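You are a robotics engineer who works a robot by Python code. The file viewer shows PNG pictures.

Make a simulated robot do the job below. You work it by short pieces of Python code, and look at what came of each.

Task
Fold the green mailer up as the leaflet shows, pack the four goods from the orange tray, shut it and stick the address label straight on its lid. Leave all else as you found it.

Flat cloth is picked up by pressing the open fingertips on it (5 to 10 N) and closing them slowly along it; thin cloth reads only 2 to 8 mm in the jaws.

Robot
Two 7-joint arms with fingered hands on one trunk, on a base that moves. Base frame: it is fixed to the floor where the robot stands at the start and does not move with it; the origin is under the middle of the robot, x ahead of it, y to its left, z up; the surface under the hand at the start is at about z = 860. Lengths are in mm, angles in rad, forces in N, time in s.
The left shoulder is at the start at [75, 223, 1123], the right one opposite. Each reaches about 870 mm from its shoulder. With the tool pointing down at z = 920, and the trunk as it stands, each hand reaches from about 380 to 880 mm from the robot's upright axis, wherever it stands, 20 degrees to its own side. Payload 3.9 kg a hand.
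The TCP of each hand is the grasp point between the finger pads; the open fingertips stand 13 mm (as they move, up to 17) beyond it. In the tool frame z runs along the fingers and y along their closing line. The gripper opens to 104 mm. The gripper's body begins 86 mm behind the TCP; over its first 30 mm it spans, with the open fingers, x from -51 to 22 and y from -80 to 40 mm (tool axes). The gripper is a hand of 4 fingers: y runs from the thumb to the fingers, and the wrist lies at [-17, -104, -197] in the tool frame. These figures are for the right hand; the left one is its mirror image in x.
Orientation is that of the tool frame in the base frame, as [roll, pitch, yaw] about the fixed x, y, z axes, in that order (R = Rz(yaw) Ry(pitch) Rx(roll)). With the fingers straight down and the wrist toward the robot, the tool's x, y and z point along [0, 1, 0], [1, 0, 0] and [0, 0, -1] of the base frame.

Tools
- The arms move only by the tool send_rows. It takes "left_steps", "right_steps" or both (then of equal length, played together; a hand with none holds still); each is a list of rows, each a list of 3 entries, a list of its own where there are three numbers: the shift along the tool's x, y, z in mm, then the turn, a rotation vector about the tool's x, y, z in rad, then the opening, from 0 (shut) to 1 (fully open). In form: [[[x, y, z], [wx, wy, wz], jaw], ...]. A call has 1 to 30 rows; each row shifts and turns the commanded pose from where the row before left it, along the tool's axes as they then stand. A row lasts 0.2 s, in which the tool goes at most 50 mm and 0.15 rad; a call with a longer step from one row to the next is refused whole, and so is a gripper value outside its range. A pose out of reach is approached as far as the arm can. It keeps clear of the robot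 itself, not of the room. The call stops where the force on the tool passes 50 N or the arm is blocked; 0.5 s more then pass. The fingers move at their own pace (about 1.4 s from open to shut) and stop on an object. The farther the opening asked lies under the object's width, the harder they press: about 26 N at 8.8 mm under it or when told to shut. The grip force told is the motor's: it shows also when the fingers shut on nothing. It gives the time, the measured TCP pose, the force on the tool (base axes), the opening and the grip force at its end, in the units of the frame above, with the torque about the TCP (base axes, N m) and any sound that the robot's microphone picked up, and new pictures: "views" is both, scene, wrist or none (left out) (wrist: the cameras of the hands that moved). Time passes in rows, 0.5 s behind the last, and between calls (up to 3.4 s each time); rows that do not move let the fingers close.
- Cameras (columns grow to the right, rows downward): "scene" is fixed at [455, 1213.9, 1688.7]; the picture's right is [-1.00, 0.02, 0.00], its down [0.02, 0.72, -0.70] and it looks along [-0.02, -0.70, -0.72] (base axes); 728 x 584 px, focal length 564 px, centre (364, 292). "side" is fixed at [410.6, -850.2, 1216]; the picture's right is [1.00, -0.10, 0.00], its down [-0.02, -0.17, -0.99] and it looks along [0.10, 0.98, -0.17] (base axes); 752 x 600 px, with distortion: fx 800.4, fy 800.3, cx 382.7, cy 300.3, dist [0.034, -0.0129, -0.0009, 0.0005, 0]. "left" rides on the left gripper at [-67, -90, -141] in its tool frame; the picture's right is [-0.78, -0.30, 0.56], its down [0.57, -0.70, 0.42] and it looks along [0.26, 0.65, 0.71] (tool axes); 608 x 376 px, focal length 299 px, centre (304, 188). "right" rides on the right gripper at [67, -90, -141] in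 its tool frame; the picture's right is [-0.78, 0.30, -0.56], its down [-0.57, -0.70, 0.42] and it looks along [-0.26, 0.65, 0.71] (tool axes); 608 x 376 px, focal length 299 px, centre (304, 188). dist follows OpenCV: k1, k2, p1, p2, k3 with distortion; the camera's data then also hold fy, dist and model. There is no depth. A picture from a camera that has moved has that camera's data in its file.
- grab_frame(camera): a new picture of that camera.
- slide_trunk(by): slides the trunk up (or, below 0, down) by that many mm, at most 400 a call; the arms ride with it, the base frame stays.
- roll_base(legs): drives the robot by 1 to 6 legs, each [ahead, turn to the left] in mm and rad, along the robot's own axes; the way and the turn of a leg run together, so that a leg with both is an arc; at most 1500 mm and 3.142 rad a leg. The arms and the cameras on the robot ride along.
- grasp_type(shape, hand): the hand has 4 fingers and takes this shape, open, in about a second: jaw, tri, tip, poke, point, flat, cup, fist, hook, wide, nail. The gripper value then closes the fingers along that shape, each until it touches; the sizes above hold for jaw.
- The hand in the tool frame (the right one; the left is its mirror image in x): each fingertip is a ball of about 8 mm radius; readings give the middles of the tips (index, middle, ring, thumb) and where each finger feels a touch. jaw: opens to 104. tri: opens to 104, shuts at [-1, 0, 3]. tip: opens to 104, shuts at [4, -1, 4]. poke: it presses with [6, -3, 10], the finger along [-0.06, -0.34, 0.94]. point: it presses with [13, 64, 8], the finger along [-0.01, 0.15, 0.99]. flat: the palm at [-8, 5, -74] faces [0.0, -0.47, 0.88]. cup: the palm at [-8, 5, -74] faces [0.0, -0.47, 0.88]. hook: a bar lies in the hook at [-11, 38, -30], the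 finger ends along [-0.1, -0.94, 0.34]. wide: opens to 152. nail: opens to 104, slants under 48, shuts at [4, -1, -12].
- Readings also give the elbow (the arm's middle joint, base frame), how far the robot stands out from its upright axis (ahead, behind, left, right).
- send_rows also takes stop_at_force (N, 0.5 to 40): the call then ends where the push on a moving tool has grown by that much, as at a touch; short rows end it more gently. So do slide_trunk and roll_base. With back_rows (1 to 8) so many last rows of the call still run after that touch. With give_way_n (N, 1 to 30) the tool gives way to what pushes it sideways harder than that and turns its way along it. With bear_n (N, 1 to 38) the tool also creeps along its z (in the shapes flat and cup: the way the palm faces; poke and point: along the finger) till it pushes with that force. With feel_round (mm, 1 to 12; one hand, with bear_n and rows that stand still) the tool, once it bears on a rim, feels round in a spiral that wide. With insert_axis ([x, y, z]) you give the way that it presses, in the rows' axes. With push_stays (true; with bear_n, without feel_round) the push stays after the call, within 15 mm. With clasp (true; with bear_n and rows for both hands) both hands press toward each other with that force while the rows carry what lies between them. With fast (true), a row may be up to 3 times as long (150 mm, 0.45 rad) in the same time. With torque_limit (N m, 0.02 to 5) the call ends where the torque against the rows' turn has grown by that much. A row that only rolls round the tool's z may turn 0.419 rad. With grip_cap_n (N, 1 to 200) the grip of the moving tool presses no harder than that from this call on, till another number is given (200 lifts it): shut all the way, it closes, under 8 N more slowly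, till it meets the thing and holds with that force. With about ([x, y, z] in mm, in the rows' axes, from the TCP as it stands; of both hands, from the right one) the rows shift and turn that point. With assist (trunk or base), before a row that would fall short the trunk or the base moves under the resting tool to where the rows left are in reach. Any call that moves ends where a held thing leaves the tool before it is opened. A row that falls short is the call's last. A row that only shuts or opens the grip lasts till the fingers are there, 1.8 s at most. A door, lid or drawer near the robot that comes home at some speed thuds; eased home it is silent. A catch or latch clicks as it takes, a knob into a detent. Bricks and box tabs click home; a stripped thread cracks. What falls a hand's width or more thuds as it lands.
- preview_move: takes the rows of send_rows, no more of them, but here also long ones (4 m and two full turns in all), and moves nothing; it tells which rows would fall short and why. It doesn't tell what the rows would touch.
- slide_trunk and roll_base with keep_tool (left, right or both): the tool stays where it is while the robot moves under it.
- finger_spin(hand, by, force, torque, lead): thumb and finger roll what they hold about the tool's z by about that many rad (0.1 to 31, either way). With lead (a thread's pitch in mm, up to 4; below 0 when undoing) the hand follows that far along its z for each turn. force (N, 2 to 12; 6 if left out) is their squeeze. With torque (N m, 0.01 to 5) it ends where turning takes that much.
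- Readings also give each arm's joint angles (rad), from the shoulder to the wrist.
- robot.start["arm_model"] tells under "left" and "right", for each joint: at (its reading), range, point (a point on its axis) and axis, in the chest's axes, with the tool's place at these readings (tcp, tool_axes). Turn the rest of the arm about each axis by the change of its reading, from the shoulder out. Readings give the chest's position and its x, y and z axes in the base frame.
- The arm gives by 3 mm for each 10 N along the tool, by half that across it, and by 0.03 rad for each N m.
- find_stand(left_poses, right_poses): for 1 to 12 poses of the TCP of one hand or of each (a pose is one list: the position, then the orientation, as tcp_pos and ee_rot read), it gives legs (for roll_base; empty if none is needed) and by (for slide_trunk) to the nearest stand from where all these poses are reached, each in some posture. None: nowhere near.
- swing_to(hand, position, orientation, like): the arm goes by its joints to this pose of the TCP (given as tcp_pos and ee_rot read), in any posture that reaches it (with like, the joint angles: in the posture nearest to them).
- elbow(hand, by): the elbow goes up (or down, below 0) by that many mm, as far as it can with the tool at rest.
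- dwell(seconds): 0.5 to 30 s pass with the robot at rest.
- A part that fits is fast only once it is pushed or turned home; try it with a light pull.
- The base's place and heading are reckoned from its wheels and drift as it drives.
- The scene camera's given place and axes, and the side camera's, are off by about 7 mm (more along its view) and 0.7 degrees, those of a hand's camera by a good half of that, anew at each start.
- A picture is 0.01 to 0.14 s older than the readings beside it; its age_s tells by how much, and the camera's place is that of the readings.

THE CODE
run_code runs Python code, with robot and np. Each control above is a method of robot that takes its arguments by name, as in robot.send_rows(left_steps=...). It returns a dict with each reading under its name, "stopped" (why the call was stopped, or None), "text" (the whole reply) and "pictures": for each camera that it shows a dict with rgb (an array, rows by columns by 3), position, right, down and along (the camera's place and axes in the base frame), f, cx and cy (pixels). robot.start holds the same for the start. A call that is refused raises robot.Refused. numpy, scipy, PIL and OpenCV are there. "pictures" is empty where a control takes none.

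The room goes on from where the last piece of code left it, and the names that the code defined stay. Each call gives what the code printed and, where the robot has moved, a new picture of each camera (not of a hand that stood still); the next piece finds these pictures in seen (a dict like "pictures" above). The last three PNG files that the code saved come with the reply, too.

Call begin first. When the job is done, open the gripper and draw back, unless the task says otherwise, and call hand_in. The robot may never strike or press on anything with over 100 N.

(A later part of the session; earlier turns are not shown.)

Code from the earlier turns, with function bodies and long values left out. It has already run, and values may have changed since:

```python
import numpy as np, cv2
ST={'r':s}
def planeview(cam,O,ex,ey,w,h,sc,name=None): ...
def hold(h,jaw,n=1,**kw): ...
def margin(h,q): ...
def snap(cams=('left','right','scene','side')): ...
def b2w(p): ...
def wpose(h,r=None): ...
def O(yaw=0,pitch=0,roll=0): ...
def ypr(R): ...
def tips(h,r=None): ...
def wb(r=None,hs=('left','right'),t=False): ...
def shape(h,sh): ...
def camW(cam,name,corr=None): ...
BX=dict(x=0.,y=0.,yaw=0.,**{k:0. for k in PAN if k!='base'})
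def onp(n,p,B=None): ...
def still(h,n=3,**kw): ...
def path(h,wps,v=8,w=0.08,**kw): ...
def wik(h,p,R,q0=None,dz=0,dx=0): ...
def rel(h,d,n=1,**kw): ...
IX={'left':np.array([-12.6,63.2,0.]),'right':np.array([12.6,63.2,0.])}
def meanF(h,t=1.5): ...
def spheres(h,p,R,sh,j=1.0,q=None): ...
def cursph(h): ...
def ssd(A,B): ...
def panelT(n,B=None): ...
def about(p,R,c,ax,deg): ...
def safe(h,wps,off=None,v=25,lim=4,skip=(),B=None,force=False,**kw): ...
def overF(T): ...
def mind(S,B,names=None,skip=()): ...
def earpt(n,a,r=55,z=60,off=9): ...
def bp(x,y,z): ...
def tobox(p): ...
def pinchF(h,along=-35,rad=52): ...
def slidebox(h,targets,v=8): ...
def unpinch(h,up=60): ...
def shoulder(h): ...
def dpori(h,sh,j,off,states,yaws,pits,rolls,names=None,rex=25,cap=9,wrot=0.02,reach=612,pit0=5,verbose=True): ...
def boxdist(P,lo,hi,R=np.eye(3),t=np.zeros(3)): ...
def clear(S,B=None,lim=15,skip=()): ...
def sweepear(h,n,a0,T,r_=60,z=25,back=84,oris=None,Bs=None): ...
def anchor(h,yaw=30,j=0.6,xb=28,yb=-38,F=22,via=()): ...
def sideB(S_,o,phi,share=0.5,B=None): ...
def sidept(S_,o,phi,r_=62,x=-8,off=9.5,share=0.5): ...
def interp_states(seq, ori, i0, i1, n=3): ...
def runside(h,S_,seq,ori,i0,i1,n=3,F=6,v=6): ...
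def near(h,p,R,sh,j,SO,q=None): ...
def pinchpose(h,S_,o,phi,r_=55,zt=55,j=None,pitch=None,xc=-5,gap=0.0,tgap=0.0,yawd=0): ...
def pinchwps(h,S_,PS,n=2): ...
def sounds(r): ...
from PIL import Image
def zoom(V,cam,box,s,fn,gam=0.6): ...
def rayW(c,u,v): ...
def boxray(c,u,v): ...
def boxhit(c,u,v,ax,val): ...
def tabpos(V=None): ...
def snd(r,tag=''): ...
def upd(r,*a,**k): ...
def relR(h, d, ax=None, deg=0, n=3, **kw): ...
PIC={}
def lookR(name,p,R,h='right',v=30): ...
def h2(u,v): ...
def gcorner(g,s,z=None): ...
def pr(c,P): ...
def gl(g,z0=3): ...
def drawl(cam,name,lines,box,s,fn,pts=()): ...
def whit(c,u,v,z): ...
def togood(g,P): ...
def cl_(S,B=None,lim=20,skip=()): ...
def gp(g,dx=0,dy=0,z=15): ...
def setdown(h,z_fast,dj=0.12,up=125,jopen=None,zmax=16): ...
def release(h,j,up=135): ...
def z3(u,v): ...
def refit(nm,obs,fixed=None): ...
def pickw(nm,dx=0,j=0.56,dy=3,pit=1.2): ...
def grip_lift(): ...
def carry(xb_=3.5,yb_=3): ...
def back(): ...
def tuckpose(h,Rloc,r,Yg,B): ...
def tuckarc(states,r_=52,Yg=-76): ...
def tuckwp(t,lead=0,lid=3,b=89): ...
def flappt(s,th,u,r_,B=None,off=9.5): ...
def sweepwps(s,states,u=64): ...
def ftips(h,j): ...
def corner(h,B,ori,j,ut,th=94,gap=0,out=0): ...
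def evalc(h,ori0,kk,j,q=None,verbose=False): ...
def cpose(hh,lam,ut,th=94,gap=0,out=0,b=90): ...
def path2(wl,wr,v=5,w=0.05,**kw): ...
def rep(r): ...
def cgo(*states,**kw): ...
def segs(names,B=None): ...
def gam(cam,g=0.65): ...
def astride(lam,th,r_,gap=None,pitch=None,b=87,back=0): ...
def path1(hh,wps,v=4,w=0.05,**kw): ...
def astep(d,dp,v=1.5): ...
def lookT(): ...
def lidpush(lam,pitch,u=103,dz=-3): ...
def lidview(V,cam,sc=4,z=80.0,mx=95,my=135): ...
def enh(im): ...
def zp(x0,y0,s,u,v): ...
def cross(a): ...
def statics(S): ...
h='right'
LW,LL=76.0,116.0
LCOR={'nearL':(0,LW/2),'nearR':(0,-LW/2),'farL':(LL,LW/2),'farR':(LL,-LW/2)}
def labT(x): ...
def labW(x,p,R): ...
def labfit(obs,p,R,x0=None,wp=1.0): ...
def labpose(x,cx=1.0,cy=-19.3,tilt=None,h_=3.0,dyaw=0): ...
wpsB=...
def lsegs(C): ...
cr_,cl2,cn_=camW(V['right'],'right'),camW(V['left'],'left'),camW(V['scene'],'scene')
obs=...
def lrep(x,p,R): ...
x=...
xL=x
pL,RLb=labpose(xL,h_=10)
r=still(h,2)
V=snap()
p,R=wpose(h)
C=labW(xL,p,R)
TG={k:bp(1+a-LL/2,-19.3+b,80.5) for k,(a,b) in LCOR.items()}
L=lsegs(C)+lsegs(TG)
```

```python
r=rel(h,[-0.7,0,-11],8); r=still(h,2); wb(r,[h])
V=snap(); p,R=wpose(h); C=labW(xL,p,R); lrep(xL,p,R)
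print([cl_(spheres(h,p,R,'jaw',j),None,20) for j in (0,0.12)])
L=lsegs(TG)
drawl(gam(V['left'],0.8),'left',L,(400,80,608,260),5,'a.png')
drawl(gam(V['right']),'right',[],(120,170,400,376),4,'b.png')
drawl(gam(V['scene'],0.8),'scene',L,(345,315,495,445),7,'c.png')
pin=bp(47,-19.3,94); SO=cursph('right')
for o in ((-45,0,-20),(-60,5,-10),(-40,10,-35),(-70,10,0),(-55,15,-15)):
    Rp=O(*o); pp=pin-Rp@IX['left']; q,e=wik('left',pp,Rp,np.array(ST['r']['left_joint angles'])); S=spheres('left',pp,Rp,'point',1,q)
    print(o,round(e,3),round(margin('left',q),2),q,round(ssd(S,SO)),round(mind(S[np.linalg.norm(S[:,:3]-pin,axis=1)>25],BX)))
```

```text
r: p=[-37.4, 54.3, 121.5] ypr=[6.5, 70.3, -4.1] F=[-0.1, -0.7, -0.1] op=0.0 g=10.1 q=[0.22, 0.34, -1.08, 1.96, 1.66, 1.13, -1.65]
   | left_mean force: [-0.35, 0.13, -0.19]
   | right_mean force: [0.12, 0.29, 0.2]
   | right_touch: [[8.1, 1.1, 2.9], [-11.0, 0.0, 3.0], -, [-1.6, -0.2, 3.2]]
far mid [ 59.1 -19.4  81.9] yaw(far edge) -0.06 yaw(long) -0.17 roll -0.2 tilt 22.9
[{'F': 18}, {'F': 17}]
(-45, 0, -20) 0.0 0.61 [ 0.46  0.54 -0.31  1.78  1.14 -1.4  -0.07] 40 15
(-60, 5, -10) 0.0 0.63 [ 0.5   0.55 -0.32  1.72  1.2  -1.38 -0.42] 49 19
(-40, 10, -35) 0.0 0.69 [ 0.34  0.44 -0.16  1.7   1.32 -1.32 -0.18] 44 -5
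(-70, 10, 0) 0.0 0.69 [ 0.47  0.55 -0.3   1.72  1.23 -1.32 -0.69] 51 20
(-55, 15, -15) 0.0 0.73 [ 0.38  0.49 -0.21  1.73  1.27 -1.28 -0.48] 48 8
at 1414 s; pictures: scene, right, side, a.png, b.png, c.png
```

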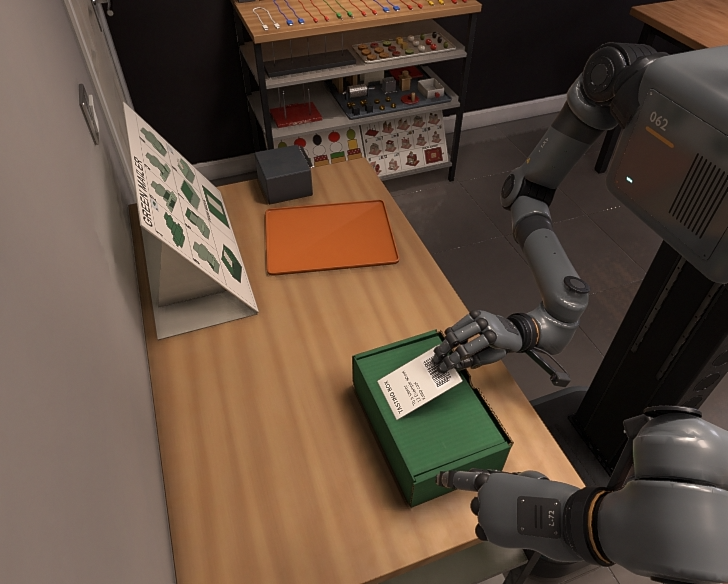

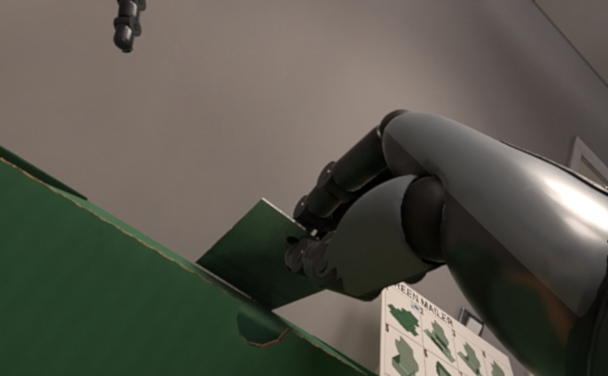

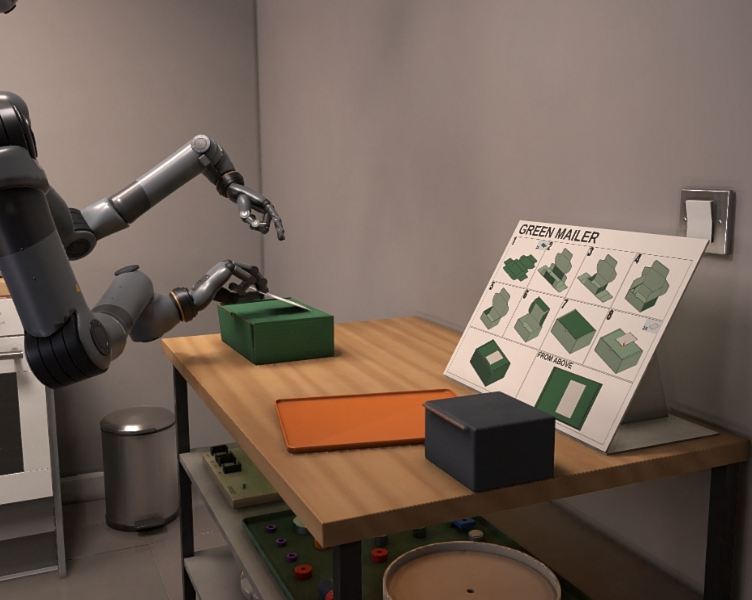

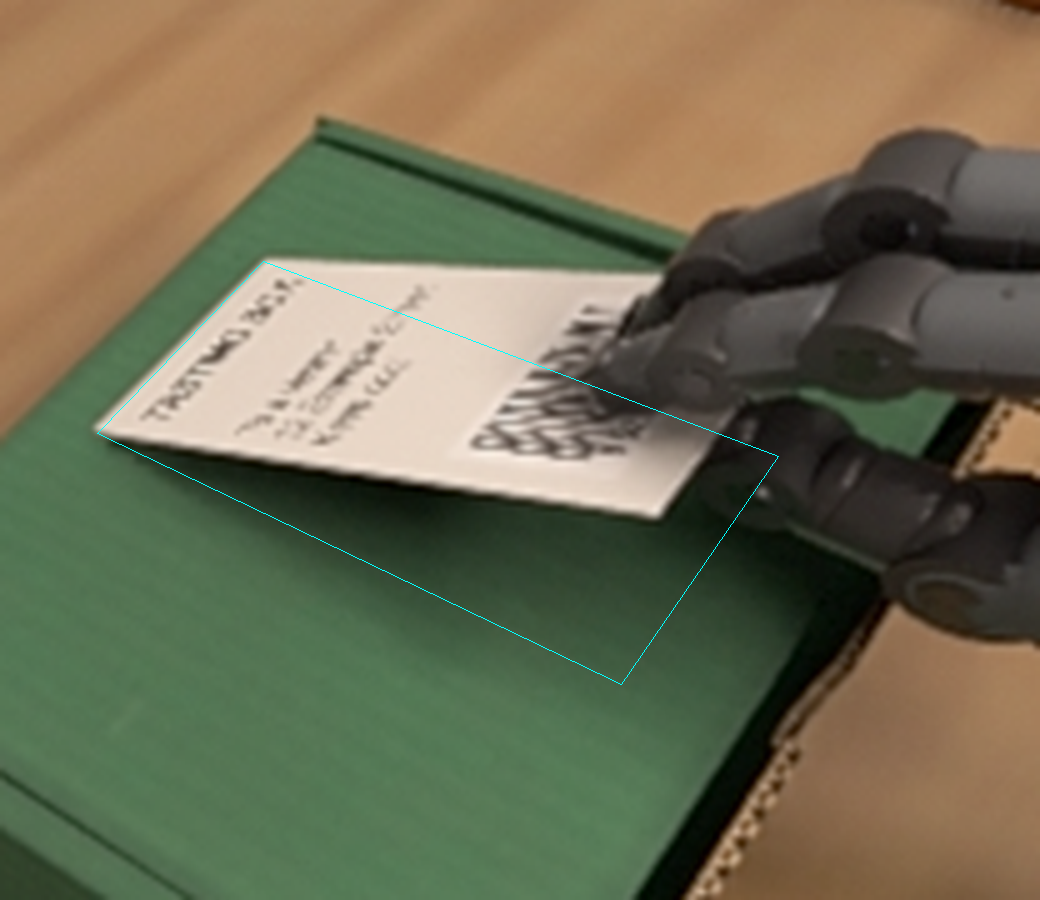

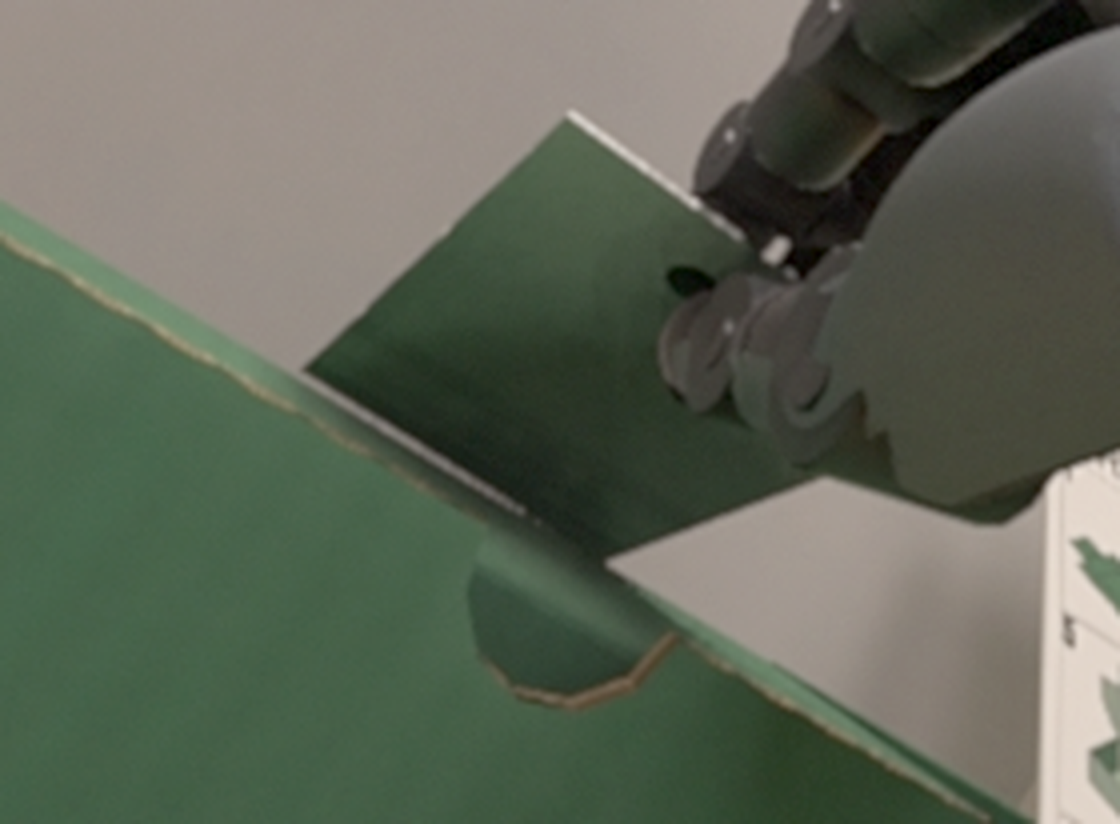

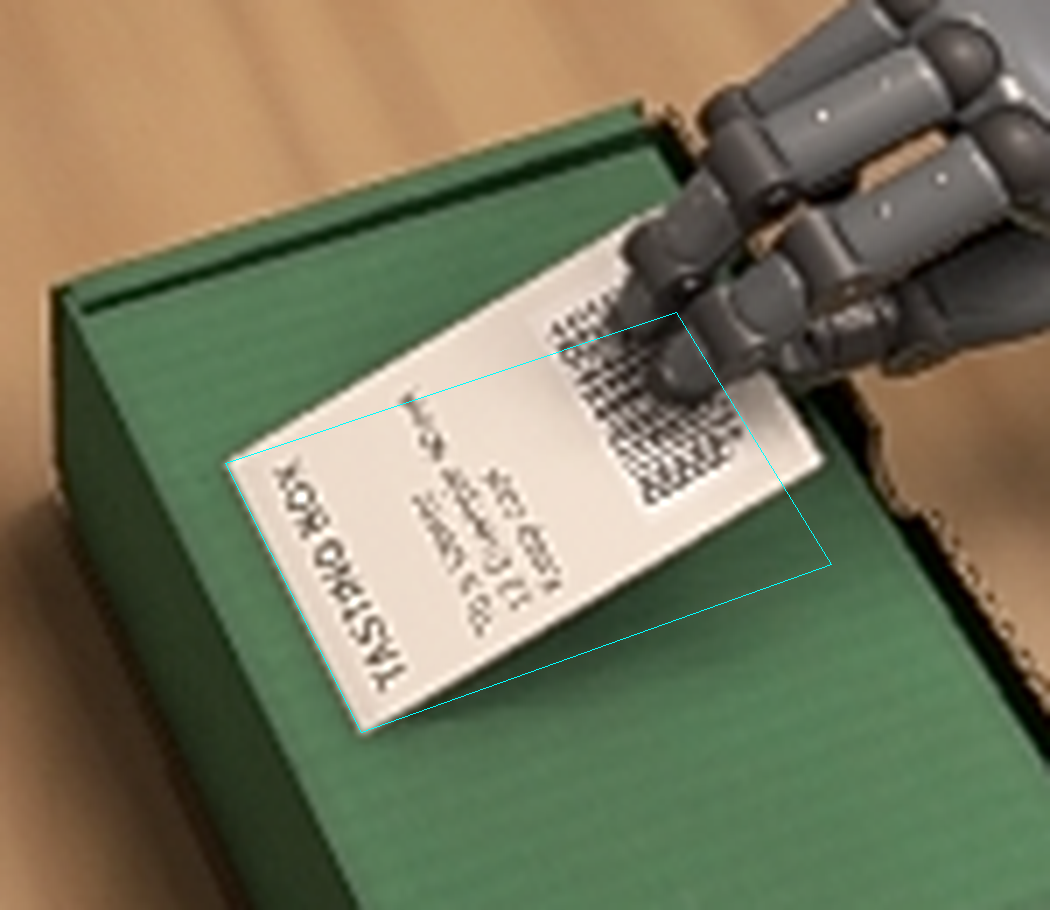

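```python
p,R=wpose(h); c=(C['farL']+C['farR'])/2
p1,R1=about(p,R,c,-panelT('base')[0][:,1],4.0); p1=p1+np.array([-0.5,0,-1.5])
print(p1,ypr(R1))
r=safe(h,[(p1,R1)],v=2,lim=3,w=0.02); r=still(h,2); wb(r,[h]); lrep(xL,*wpose(h))
V=snap(); drawl(gam(V['scene'],0.8),'scene',lsegs(TG),(345,315,495,445),7,'c.png')
Rp=O(-62,5,-8); pin=bp(50,-19.3,92)
r=safe('left',[(bp(55,110,175),O(-45,3,-15)),(pin+np.array([0,0,45]),Rp),(pin+np.array([0,0,12]),Rp)],off=IX['left'],v=15,lim=4); r=still('left',2)
print(np.round(tobox(tips('left')[0]),1))
V=snap()
drawl(gam(V['left'],0.8),'left',lsegs(TG),(200,60,608,376),2.8,'a.png')
drawl(gam(V['side']),'side',[],(205,250,345,350),7,'b.png')
```

```text
[-40.39  54.27 113.29] [ 7.65 74.33 -5.31]
check right: other arm 217, ik 0.000, margin 0.61, q_end [0.22, 0.33, -1.12, 1.9, 1.55, 1.17, -1.56] {}
 r: p=[-39.9, 53.8, 112.8] ypr=[7.9, 74.4, -5.3] F=[0.4, -0.6, -0.5] op=0.0 g=9.9 q=[0.23, 0.33, -1.12, 1.89, 1.55, 1.17, -1.55]
   | left_mean force: [0.04, -0.19, 0.08]
   | right_mean force: [0.44, -0.23, -0.15]
   | right_touch: [[7.5, 1.1, 3.6], [-11.3, 0.4, 2.9], -, [-0.8, 0.4, 3.0]]
far mid [ 59.1 -19.5  80. ] yaw(far edge) 0.13 yaw(long) 0.05 roll -0.2 tilt 18.9
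check left: other arm 54, ik 0.001, margin 0.44, q_end [0.52, 0.55, -0.32, 1.71, 1.21, -1.39, -0.45] {}
[ 51.4 -18.8 103.5]
at 1420 s; pictures: scene, right, left, side, c.png, a.png, b.png
```

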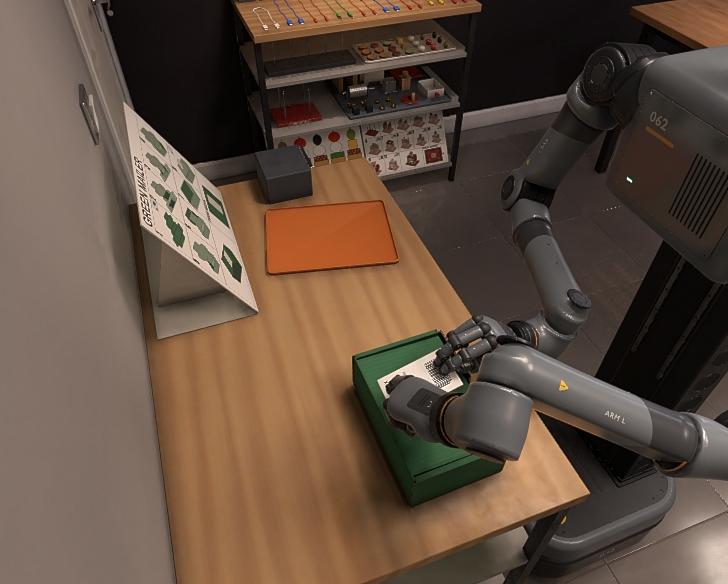

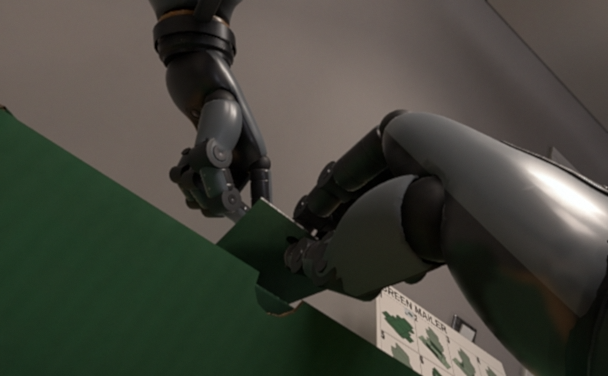

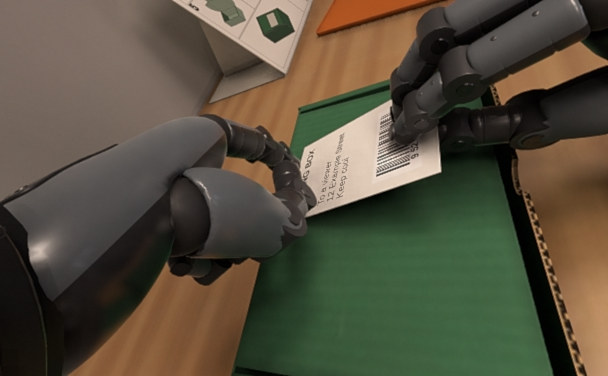

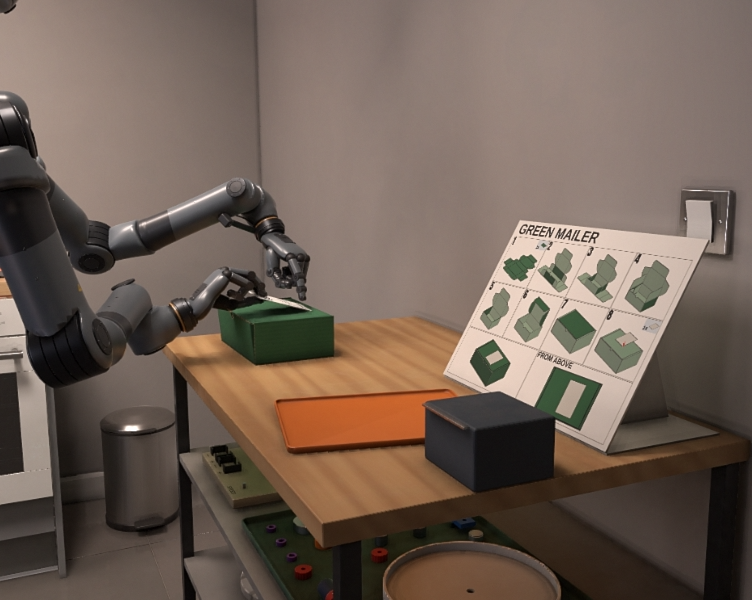

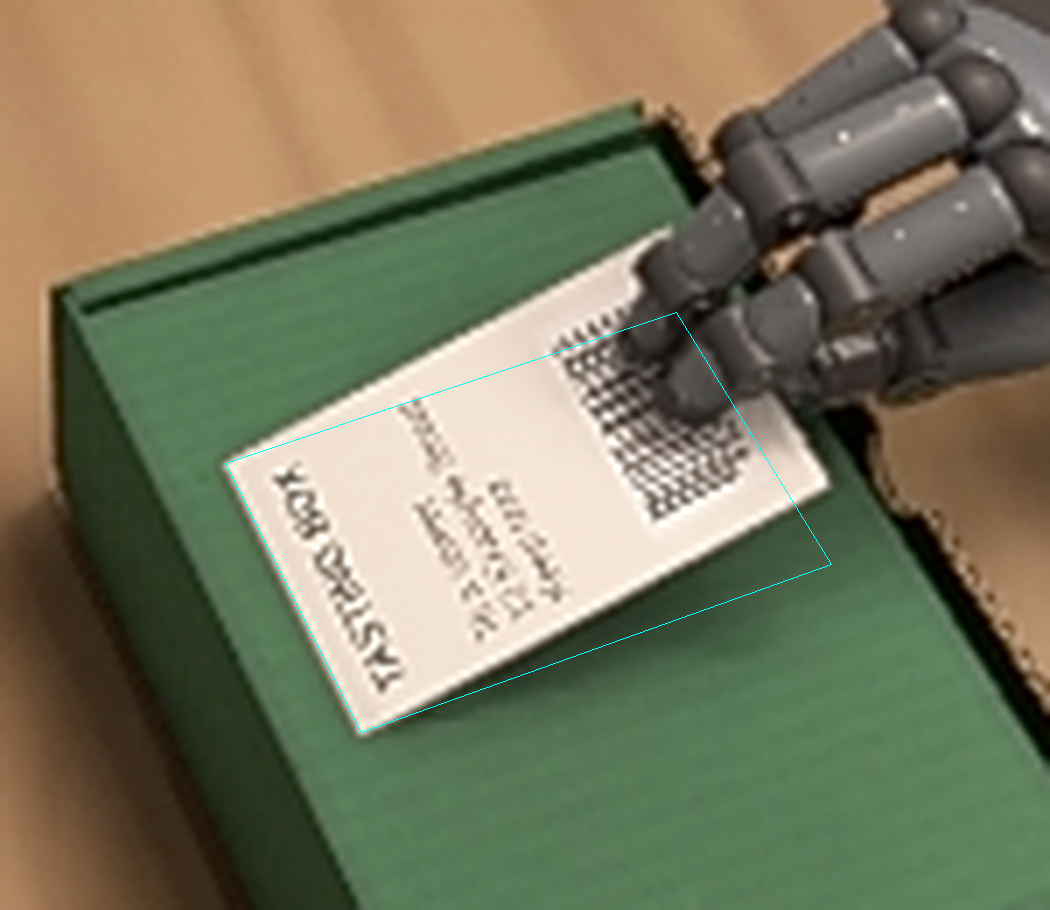

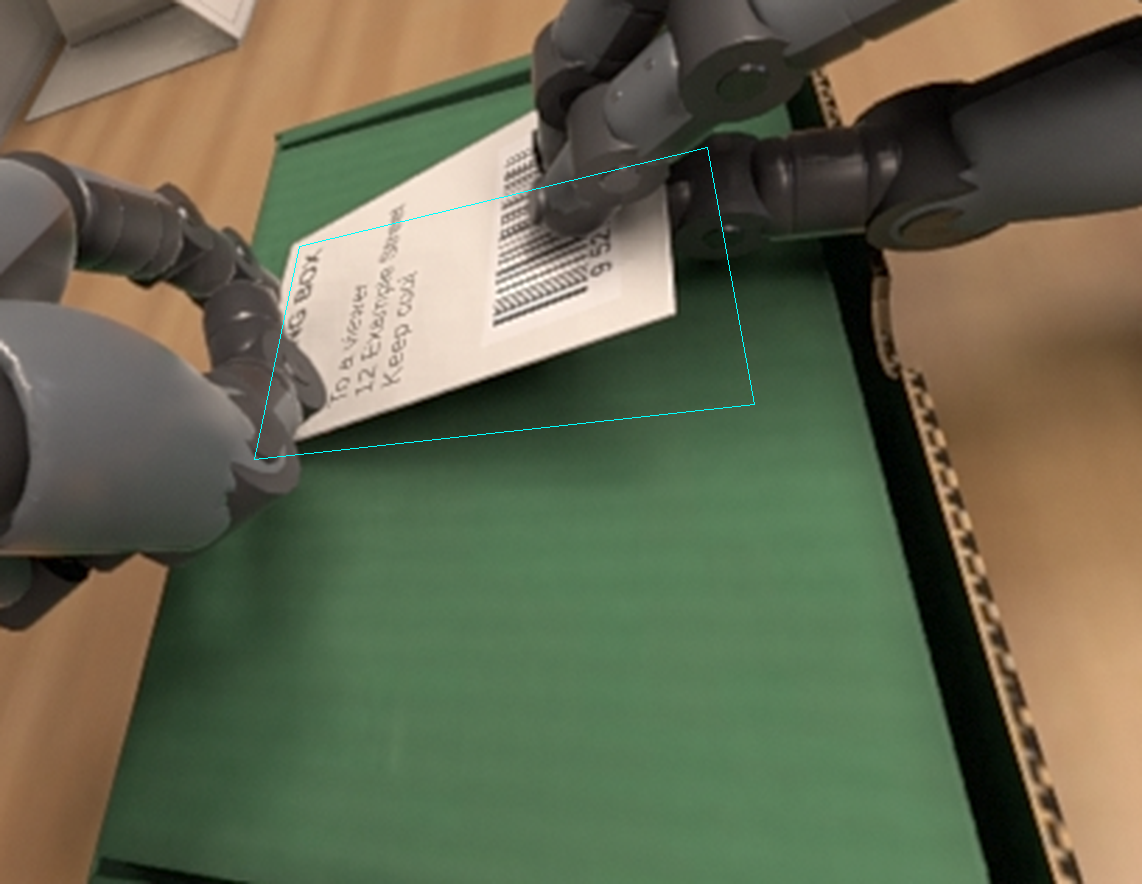

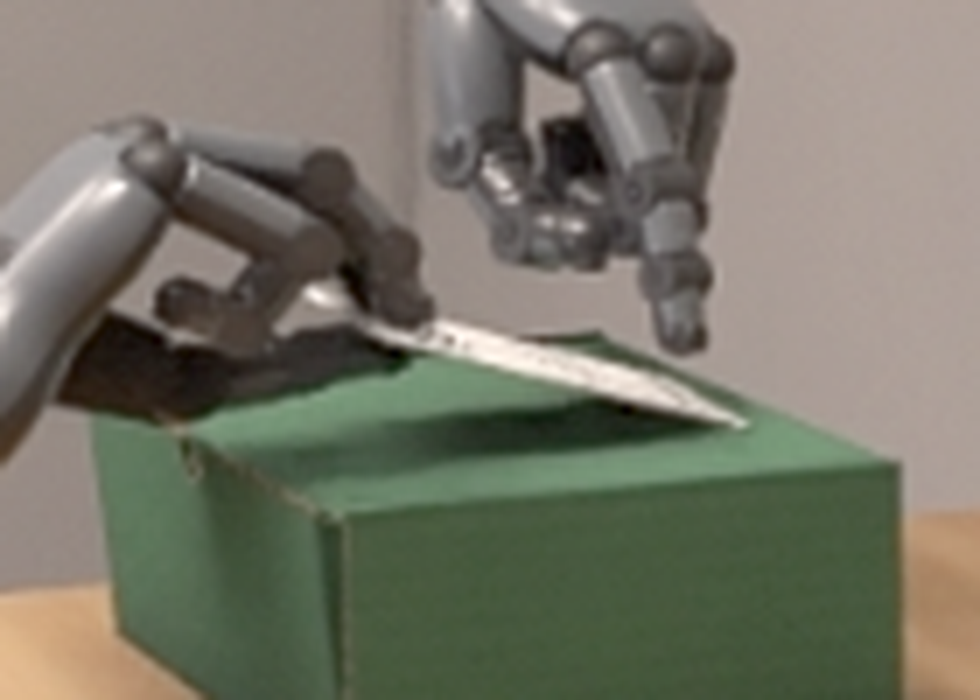

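```python
r=rel('left',[-0.5,0,-7],4)
for i in range(9):
    r=rel('left',[0,0,-1],1)
    if r.get('left_touch'): break
print(i,np.round(tobox(tips('left')[0]),1),r.get('left_touch'))
r=rel('left',[0,0,-1],1); print(np.round(meanF('left',1.0),2))
r=hold('right',0.1,4); wb(r,['right']); print(np.round(meanF('left',1.0),2),ST['r'].get('left_touch'))
V=snap()
drawl(gam(V['left'],0.8),'left',lsegs(TG),(200,60,608,376),2.8,'a.png')
drawl(gam(V['side']),'side',[],(205,250,345,350),7,'b.png')
```

```text
4 [ 50.5 -18.1  90.5] [[-13.7, 61.1, 6.6], None, None, None]
[-0.07  0.12  1.35]
 r: p=[-40.1, 53.9, 112.9] ypr=[7.9, 74.4, -5.5] F=[-0.5, 0.1, -0.4] op=6.5 g=0.1 q=[0.22, 0.33, -1.12, 1.89, 1.55, 1.17, -1.55]
   | left_mean force: [0.23, 0.12, 1.19]
   | left_touch: [[-14.4, 60.8, 5.9], -, -, -]
   | right_mean force: [-0.11, 0.11, -0.01]
[-0.04  0.04  1.35] [[-13.8, 60.7, 6.3], None, None, None]
at 1428 s; pictures: scene, right, left, side, a.png, b.png
```

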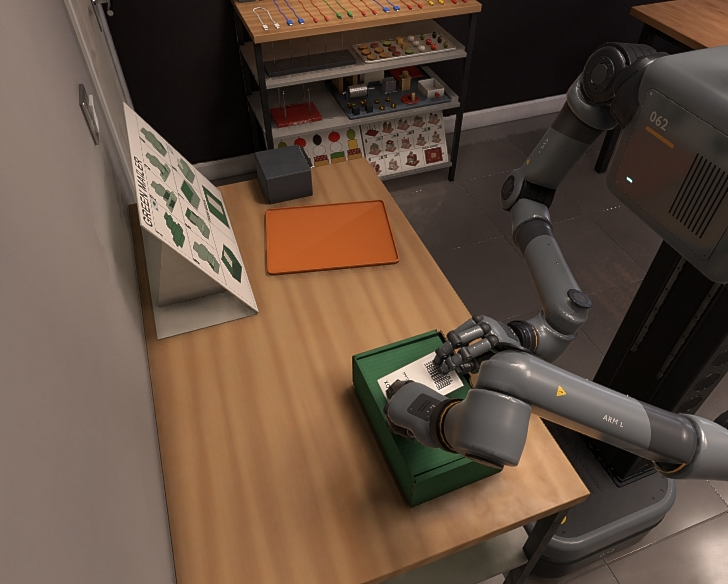

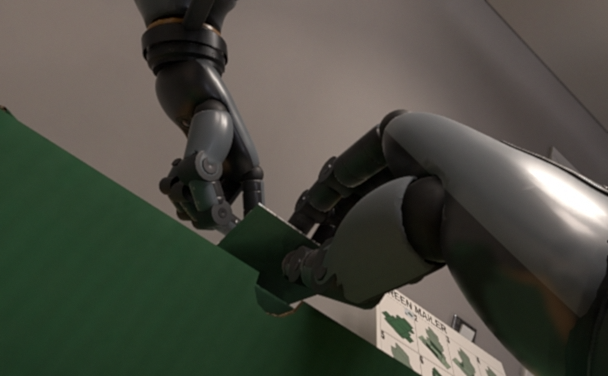

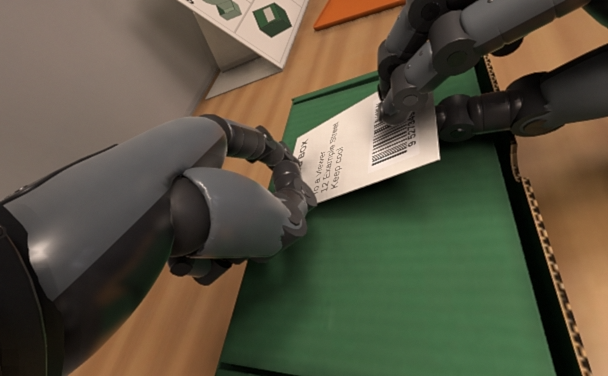

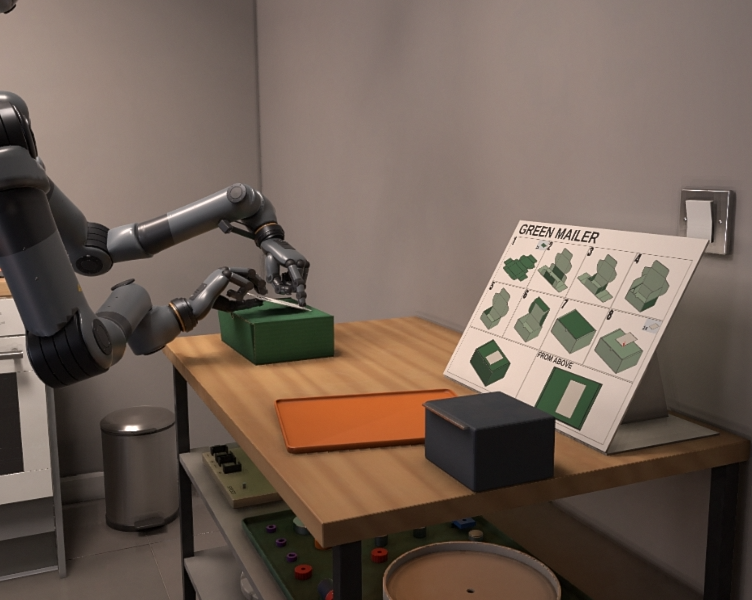

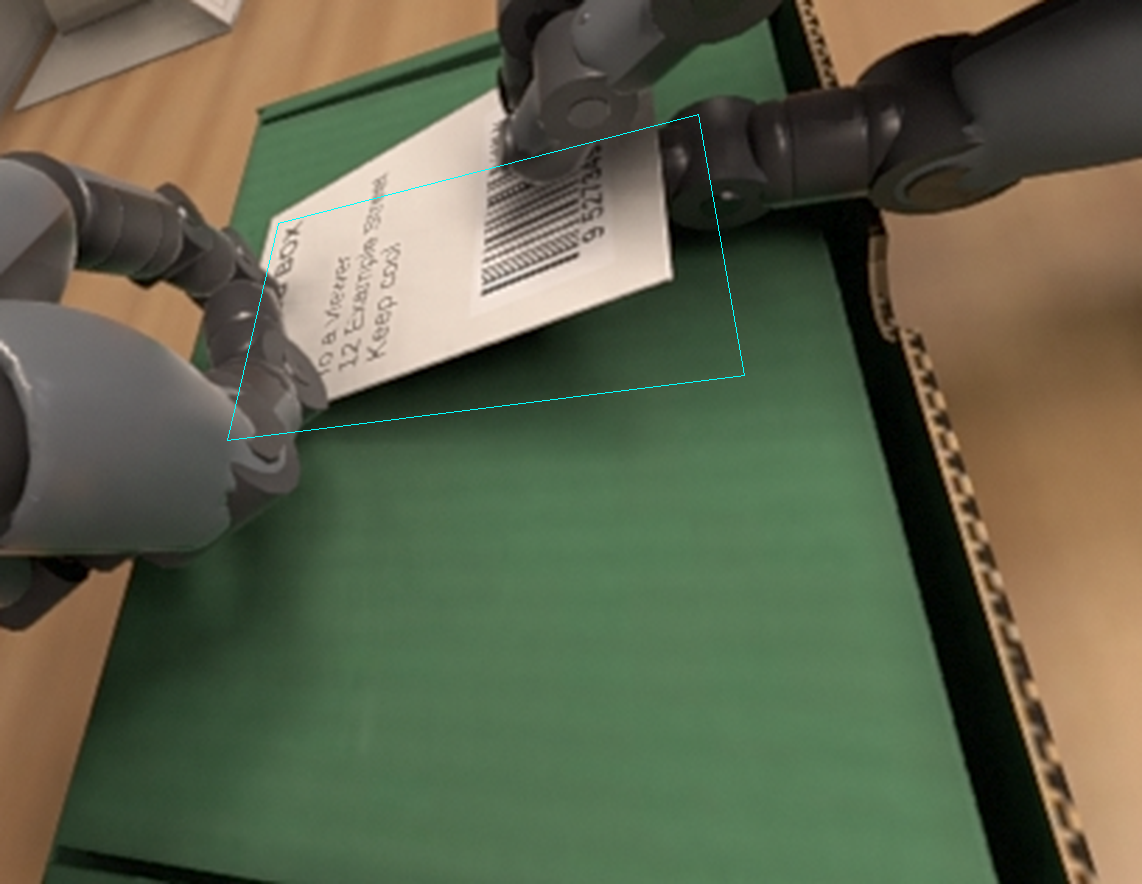

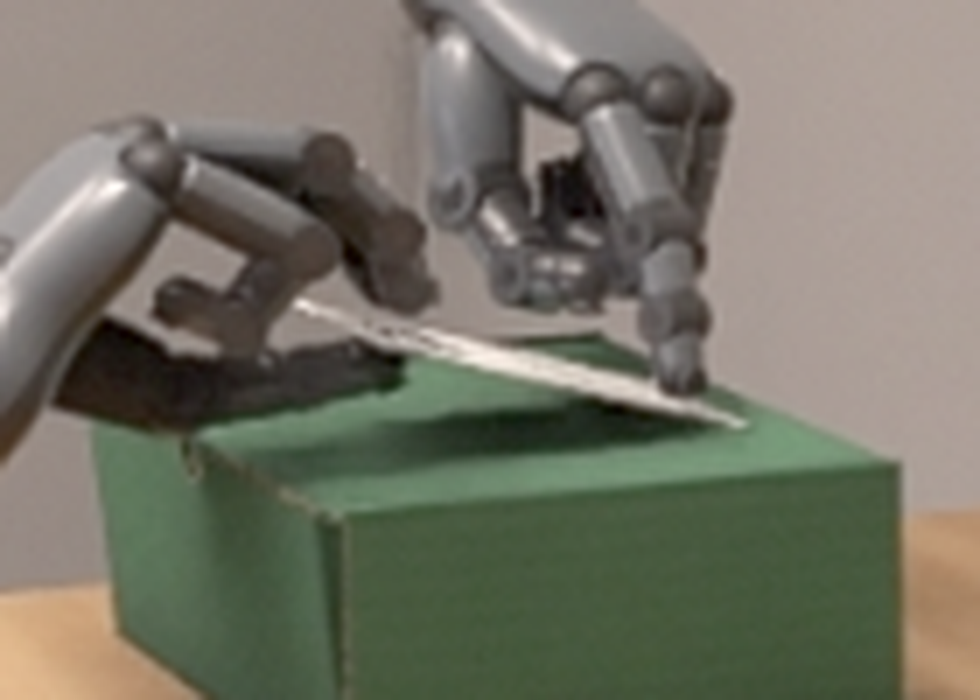

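```python
r=rel('left',[0,0,-0.5],1)
d=-panelT('base')[0][:,0]
r=rel('right',d*30+np.array([0,0,1]),15); wb(r,['right'])
r=rel('right',d*25+np.array([0,0,20]),4); print(np.round(meanF('left',1.0),2),ST['r'].get('left_touch'))
V=snap()
drawl(gam(V['left'],0.8),'left',lsegs(TG),(200,60,608,376),2.8,'a.png')
drawl(gam(V['side']),'side',[],(205,250,345,350),7,'b.png')
drawl(gam(V['scene'],0.8),'scene',lsegs(TG),(345,315,495,445),7,'c.png')
```

```text
r: p=[-71.1, 52.7, 113.6] ypr=[7.8, 74.4, -5.5] F=[0.1, 0.3, 0.5] op=10.3 g=0.1 q=[0.17, 0.35, -1.17, 1.96, 1.5, 1.2, -1.57]
[-0.17  0.27  0.08] None
at 1434 s; pictures: scene, right, left, side, a.png, b.png, c.png
```

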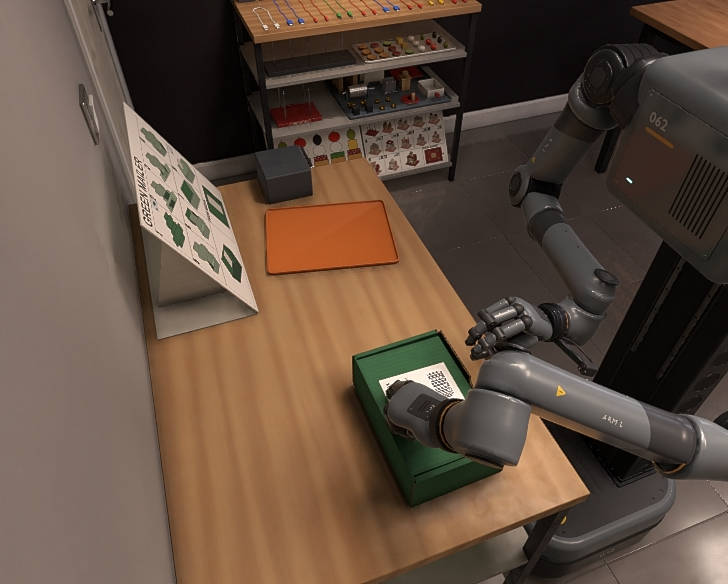

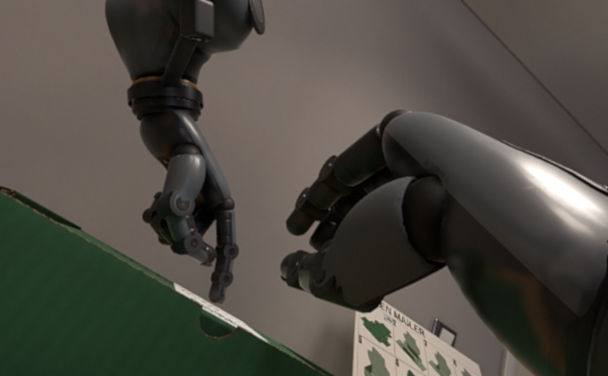

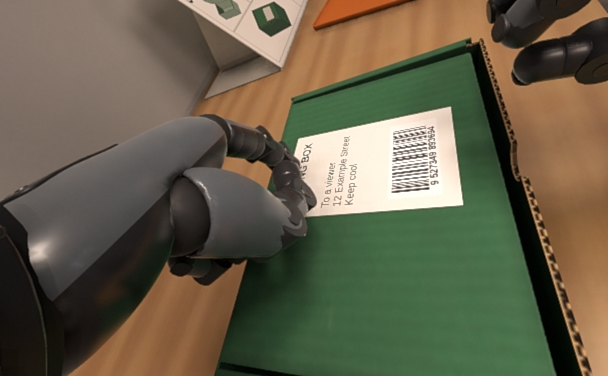

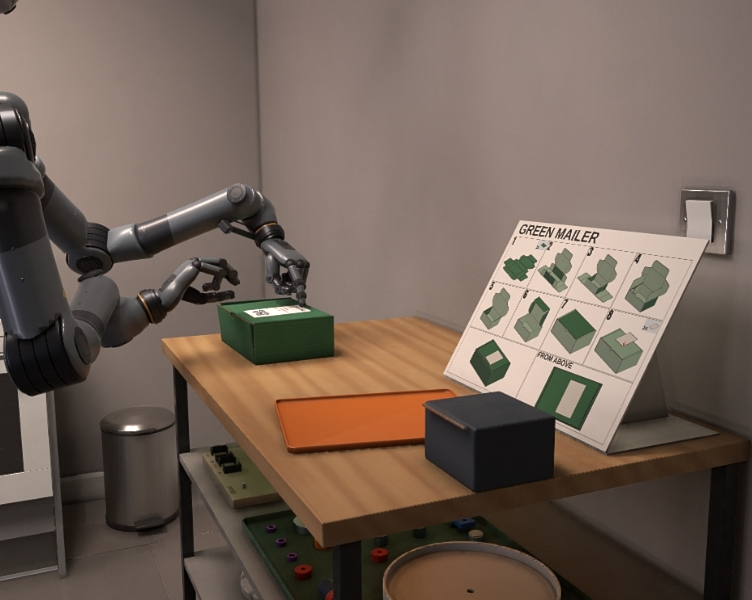

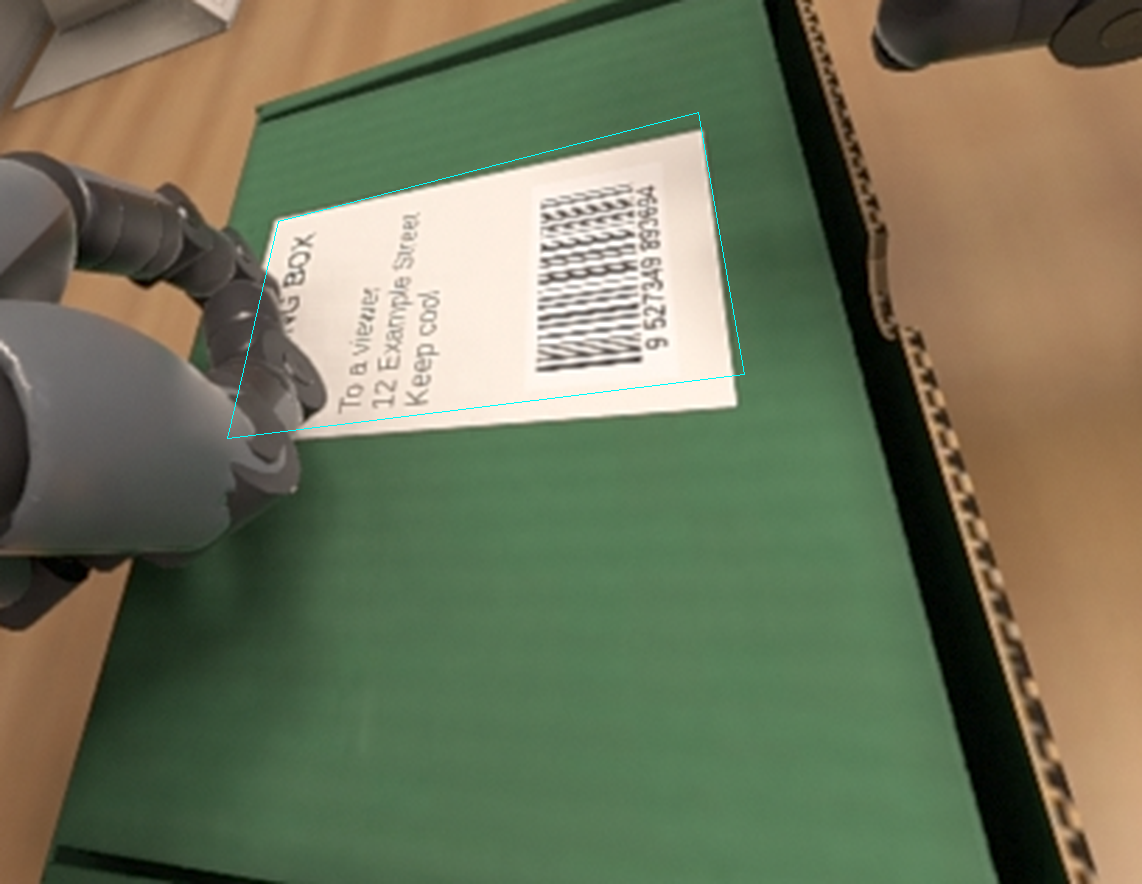

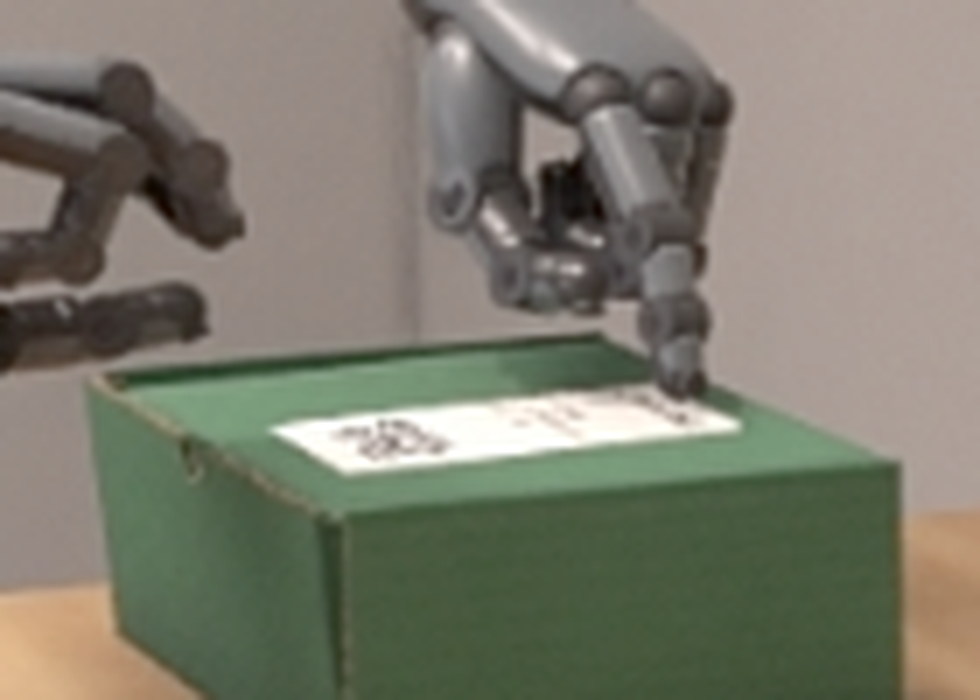

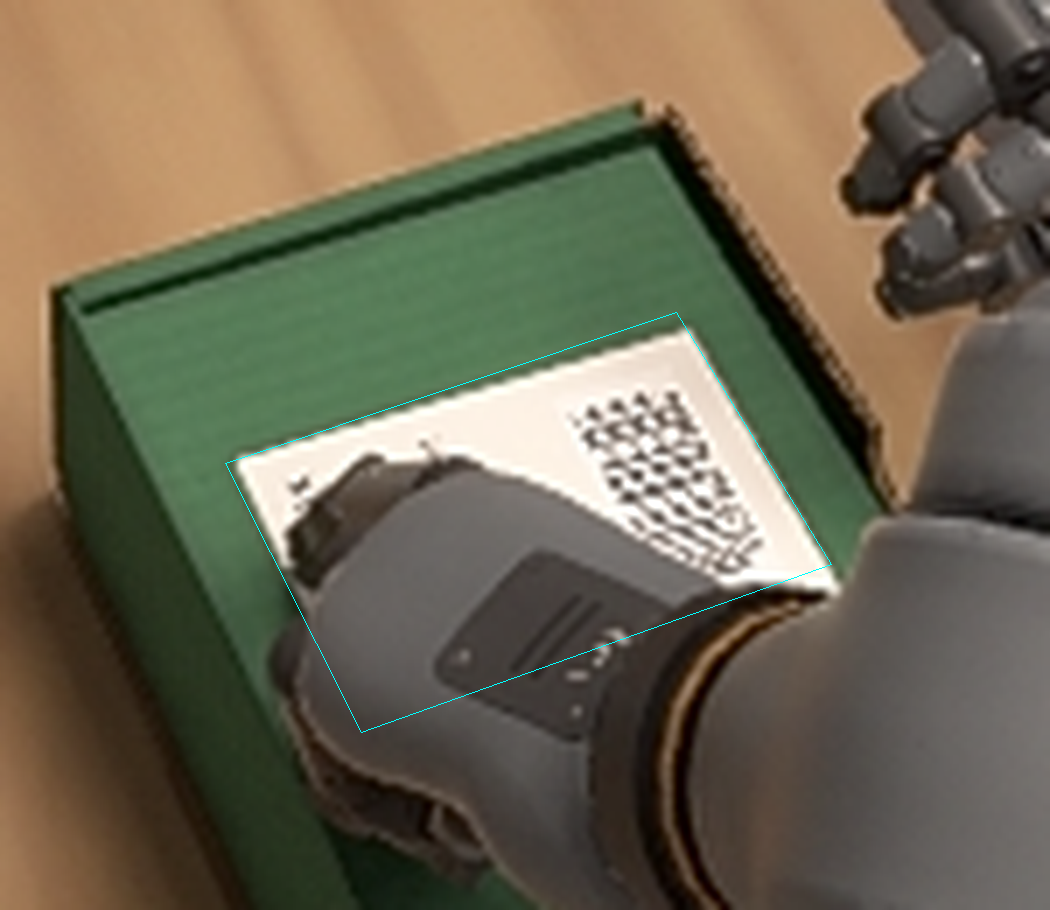

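```python
r=rel('left',[0,0,25],4)
r=rel('right',[-10,-70,45],5)
p,R=wpose('left'); r=path('left',[(p+np.array([35,75,25]),O(-62,-5,-5))],v=15); r=still('left',2)
V=snap(); PIC['lab5']=V
def lidrect(V,cam,sc=4,mx=92,my=130):
    Rl,t=panelT('lid'); c=camW(V[cam],cam)
    o=onp('lid',[155.5+77-mx,my,-0.3]); return planeview(c,o,-Rl[:,1],Rl[:,0],2*my,2*mx,sc)
def labmeas(V,cam,sc=4,mx=92,my=130):
    im=lidrect(V,cam,sc,mx,my); g=im.astype(float)
    m=((g[...,2]>0.72*g[...,1])&(g[...,2]>125)&(g[...,0]>150)).astype(np.uint8); m[:int(20*sc)]=0; m[-int(18*sc):]=0; m[:,:int(25*sc)]=0; m[:,-int(25*sc):]=0
    cs,_=cv2.findContours(m,cv2.RETR_EXTERNAL,cv2.CHAIN_APPROX_NONE); c=max(cs,key=cv2.contourArea)[:,0].astype(float)
    x0,y0=c.min(0);x1,y1=c.max(0); out={}
    for nm,sel,ax in (('L',(c[:,0]<(x0+x1)/2)&(c[:,1]>y0+40)&(c[:,1]<y1-40),0),('R',(c[:,0]>(x0+x1)/2)&(c[:,1]>y0+40)&(c[:,1]<y1-40),0),('far',(c[:,1]<(y0+y1)/2)&(c[:,0]>x0+40)&(c[:,0]<x1-40),1),('near',(c[:,1]>(y0+y1)/2)&(c[:,0]>x0+40)&(c[:,0]<x1-40),1)):
        P=c[sel]; k=np.polyfit(P[:,1-ax],P[:,ax],1); a=np.degrees(np.arctan(k[0]))*(1 if ax==0 else -1); pos=P[:,ax].mean()/sc
        out[nm]=(round(float(a),2),round(float((my if ax==0 else mx)-pos),1))
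    print(cam,out); return im
ims=[labmeas(V,'left'),labmeas(V,'scene')]
Image.fromarray(np.vstack(ims)).save('a.png')
```

```text
left {'L': (-1.89, 22.2), 'R': (-2.09, -56.0), 'far': (-1.5, 60.3), 'near': (-1.67, -56.3)}
scene {'L': (-14.01, 16.6), 'R': (-1.84, -55.3), 'far': (26.36, 48.8), 'near': (-1.42, -57.8)}
at 1439 s; pictures: scene, right, left, side, a.png
```

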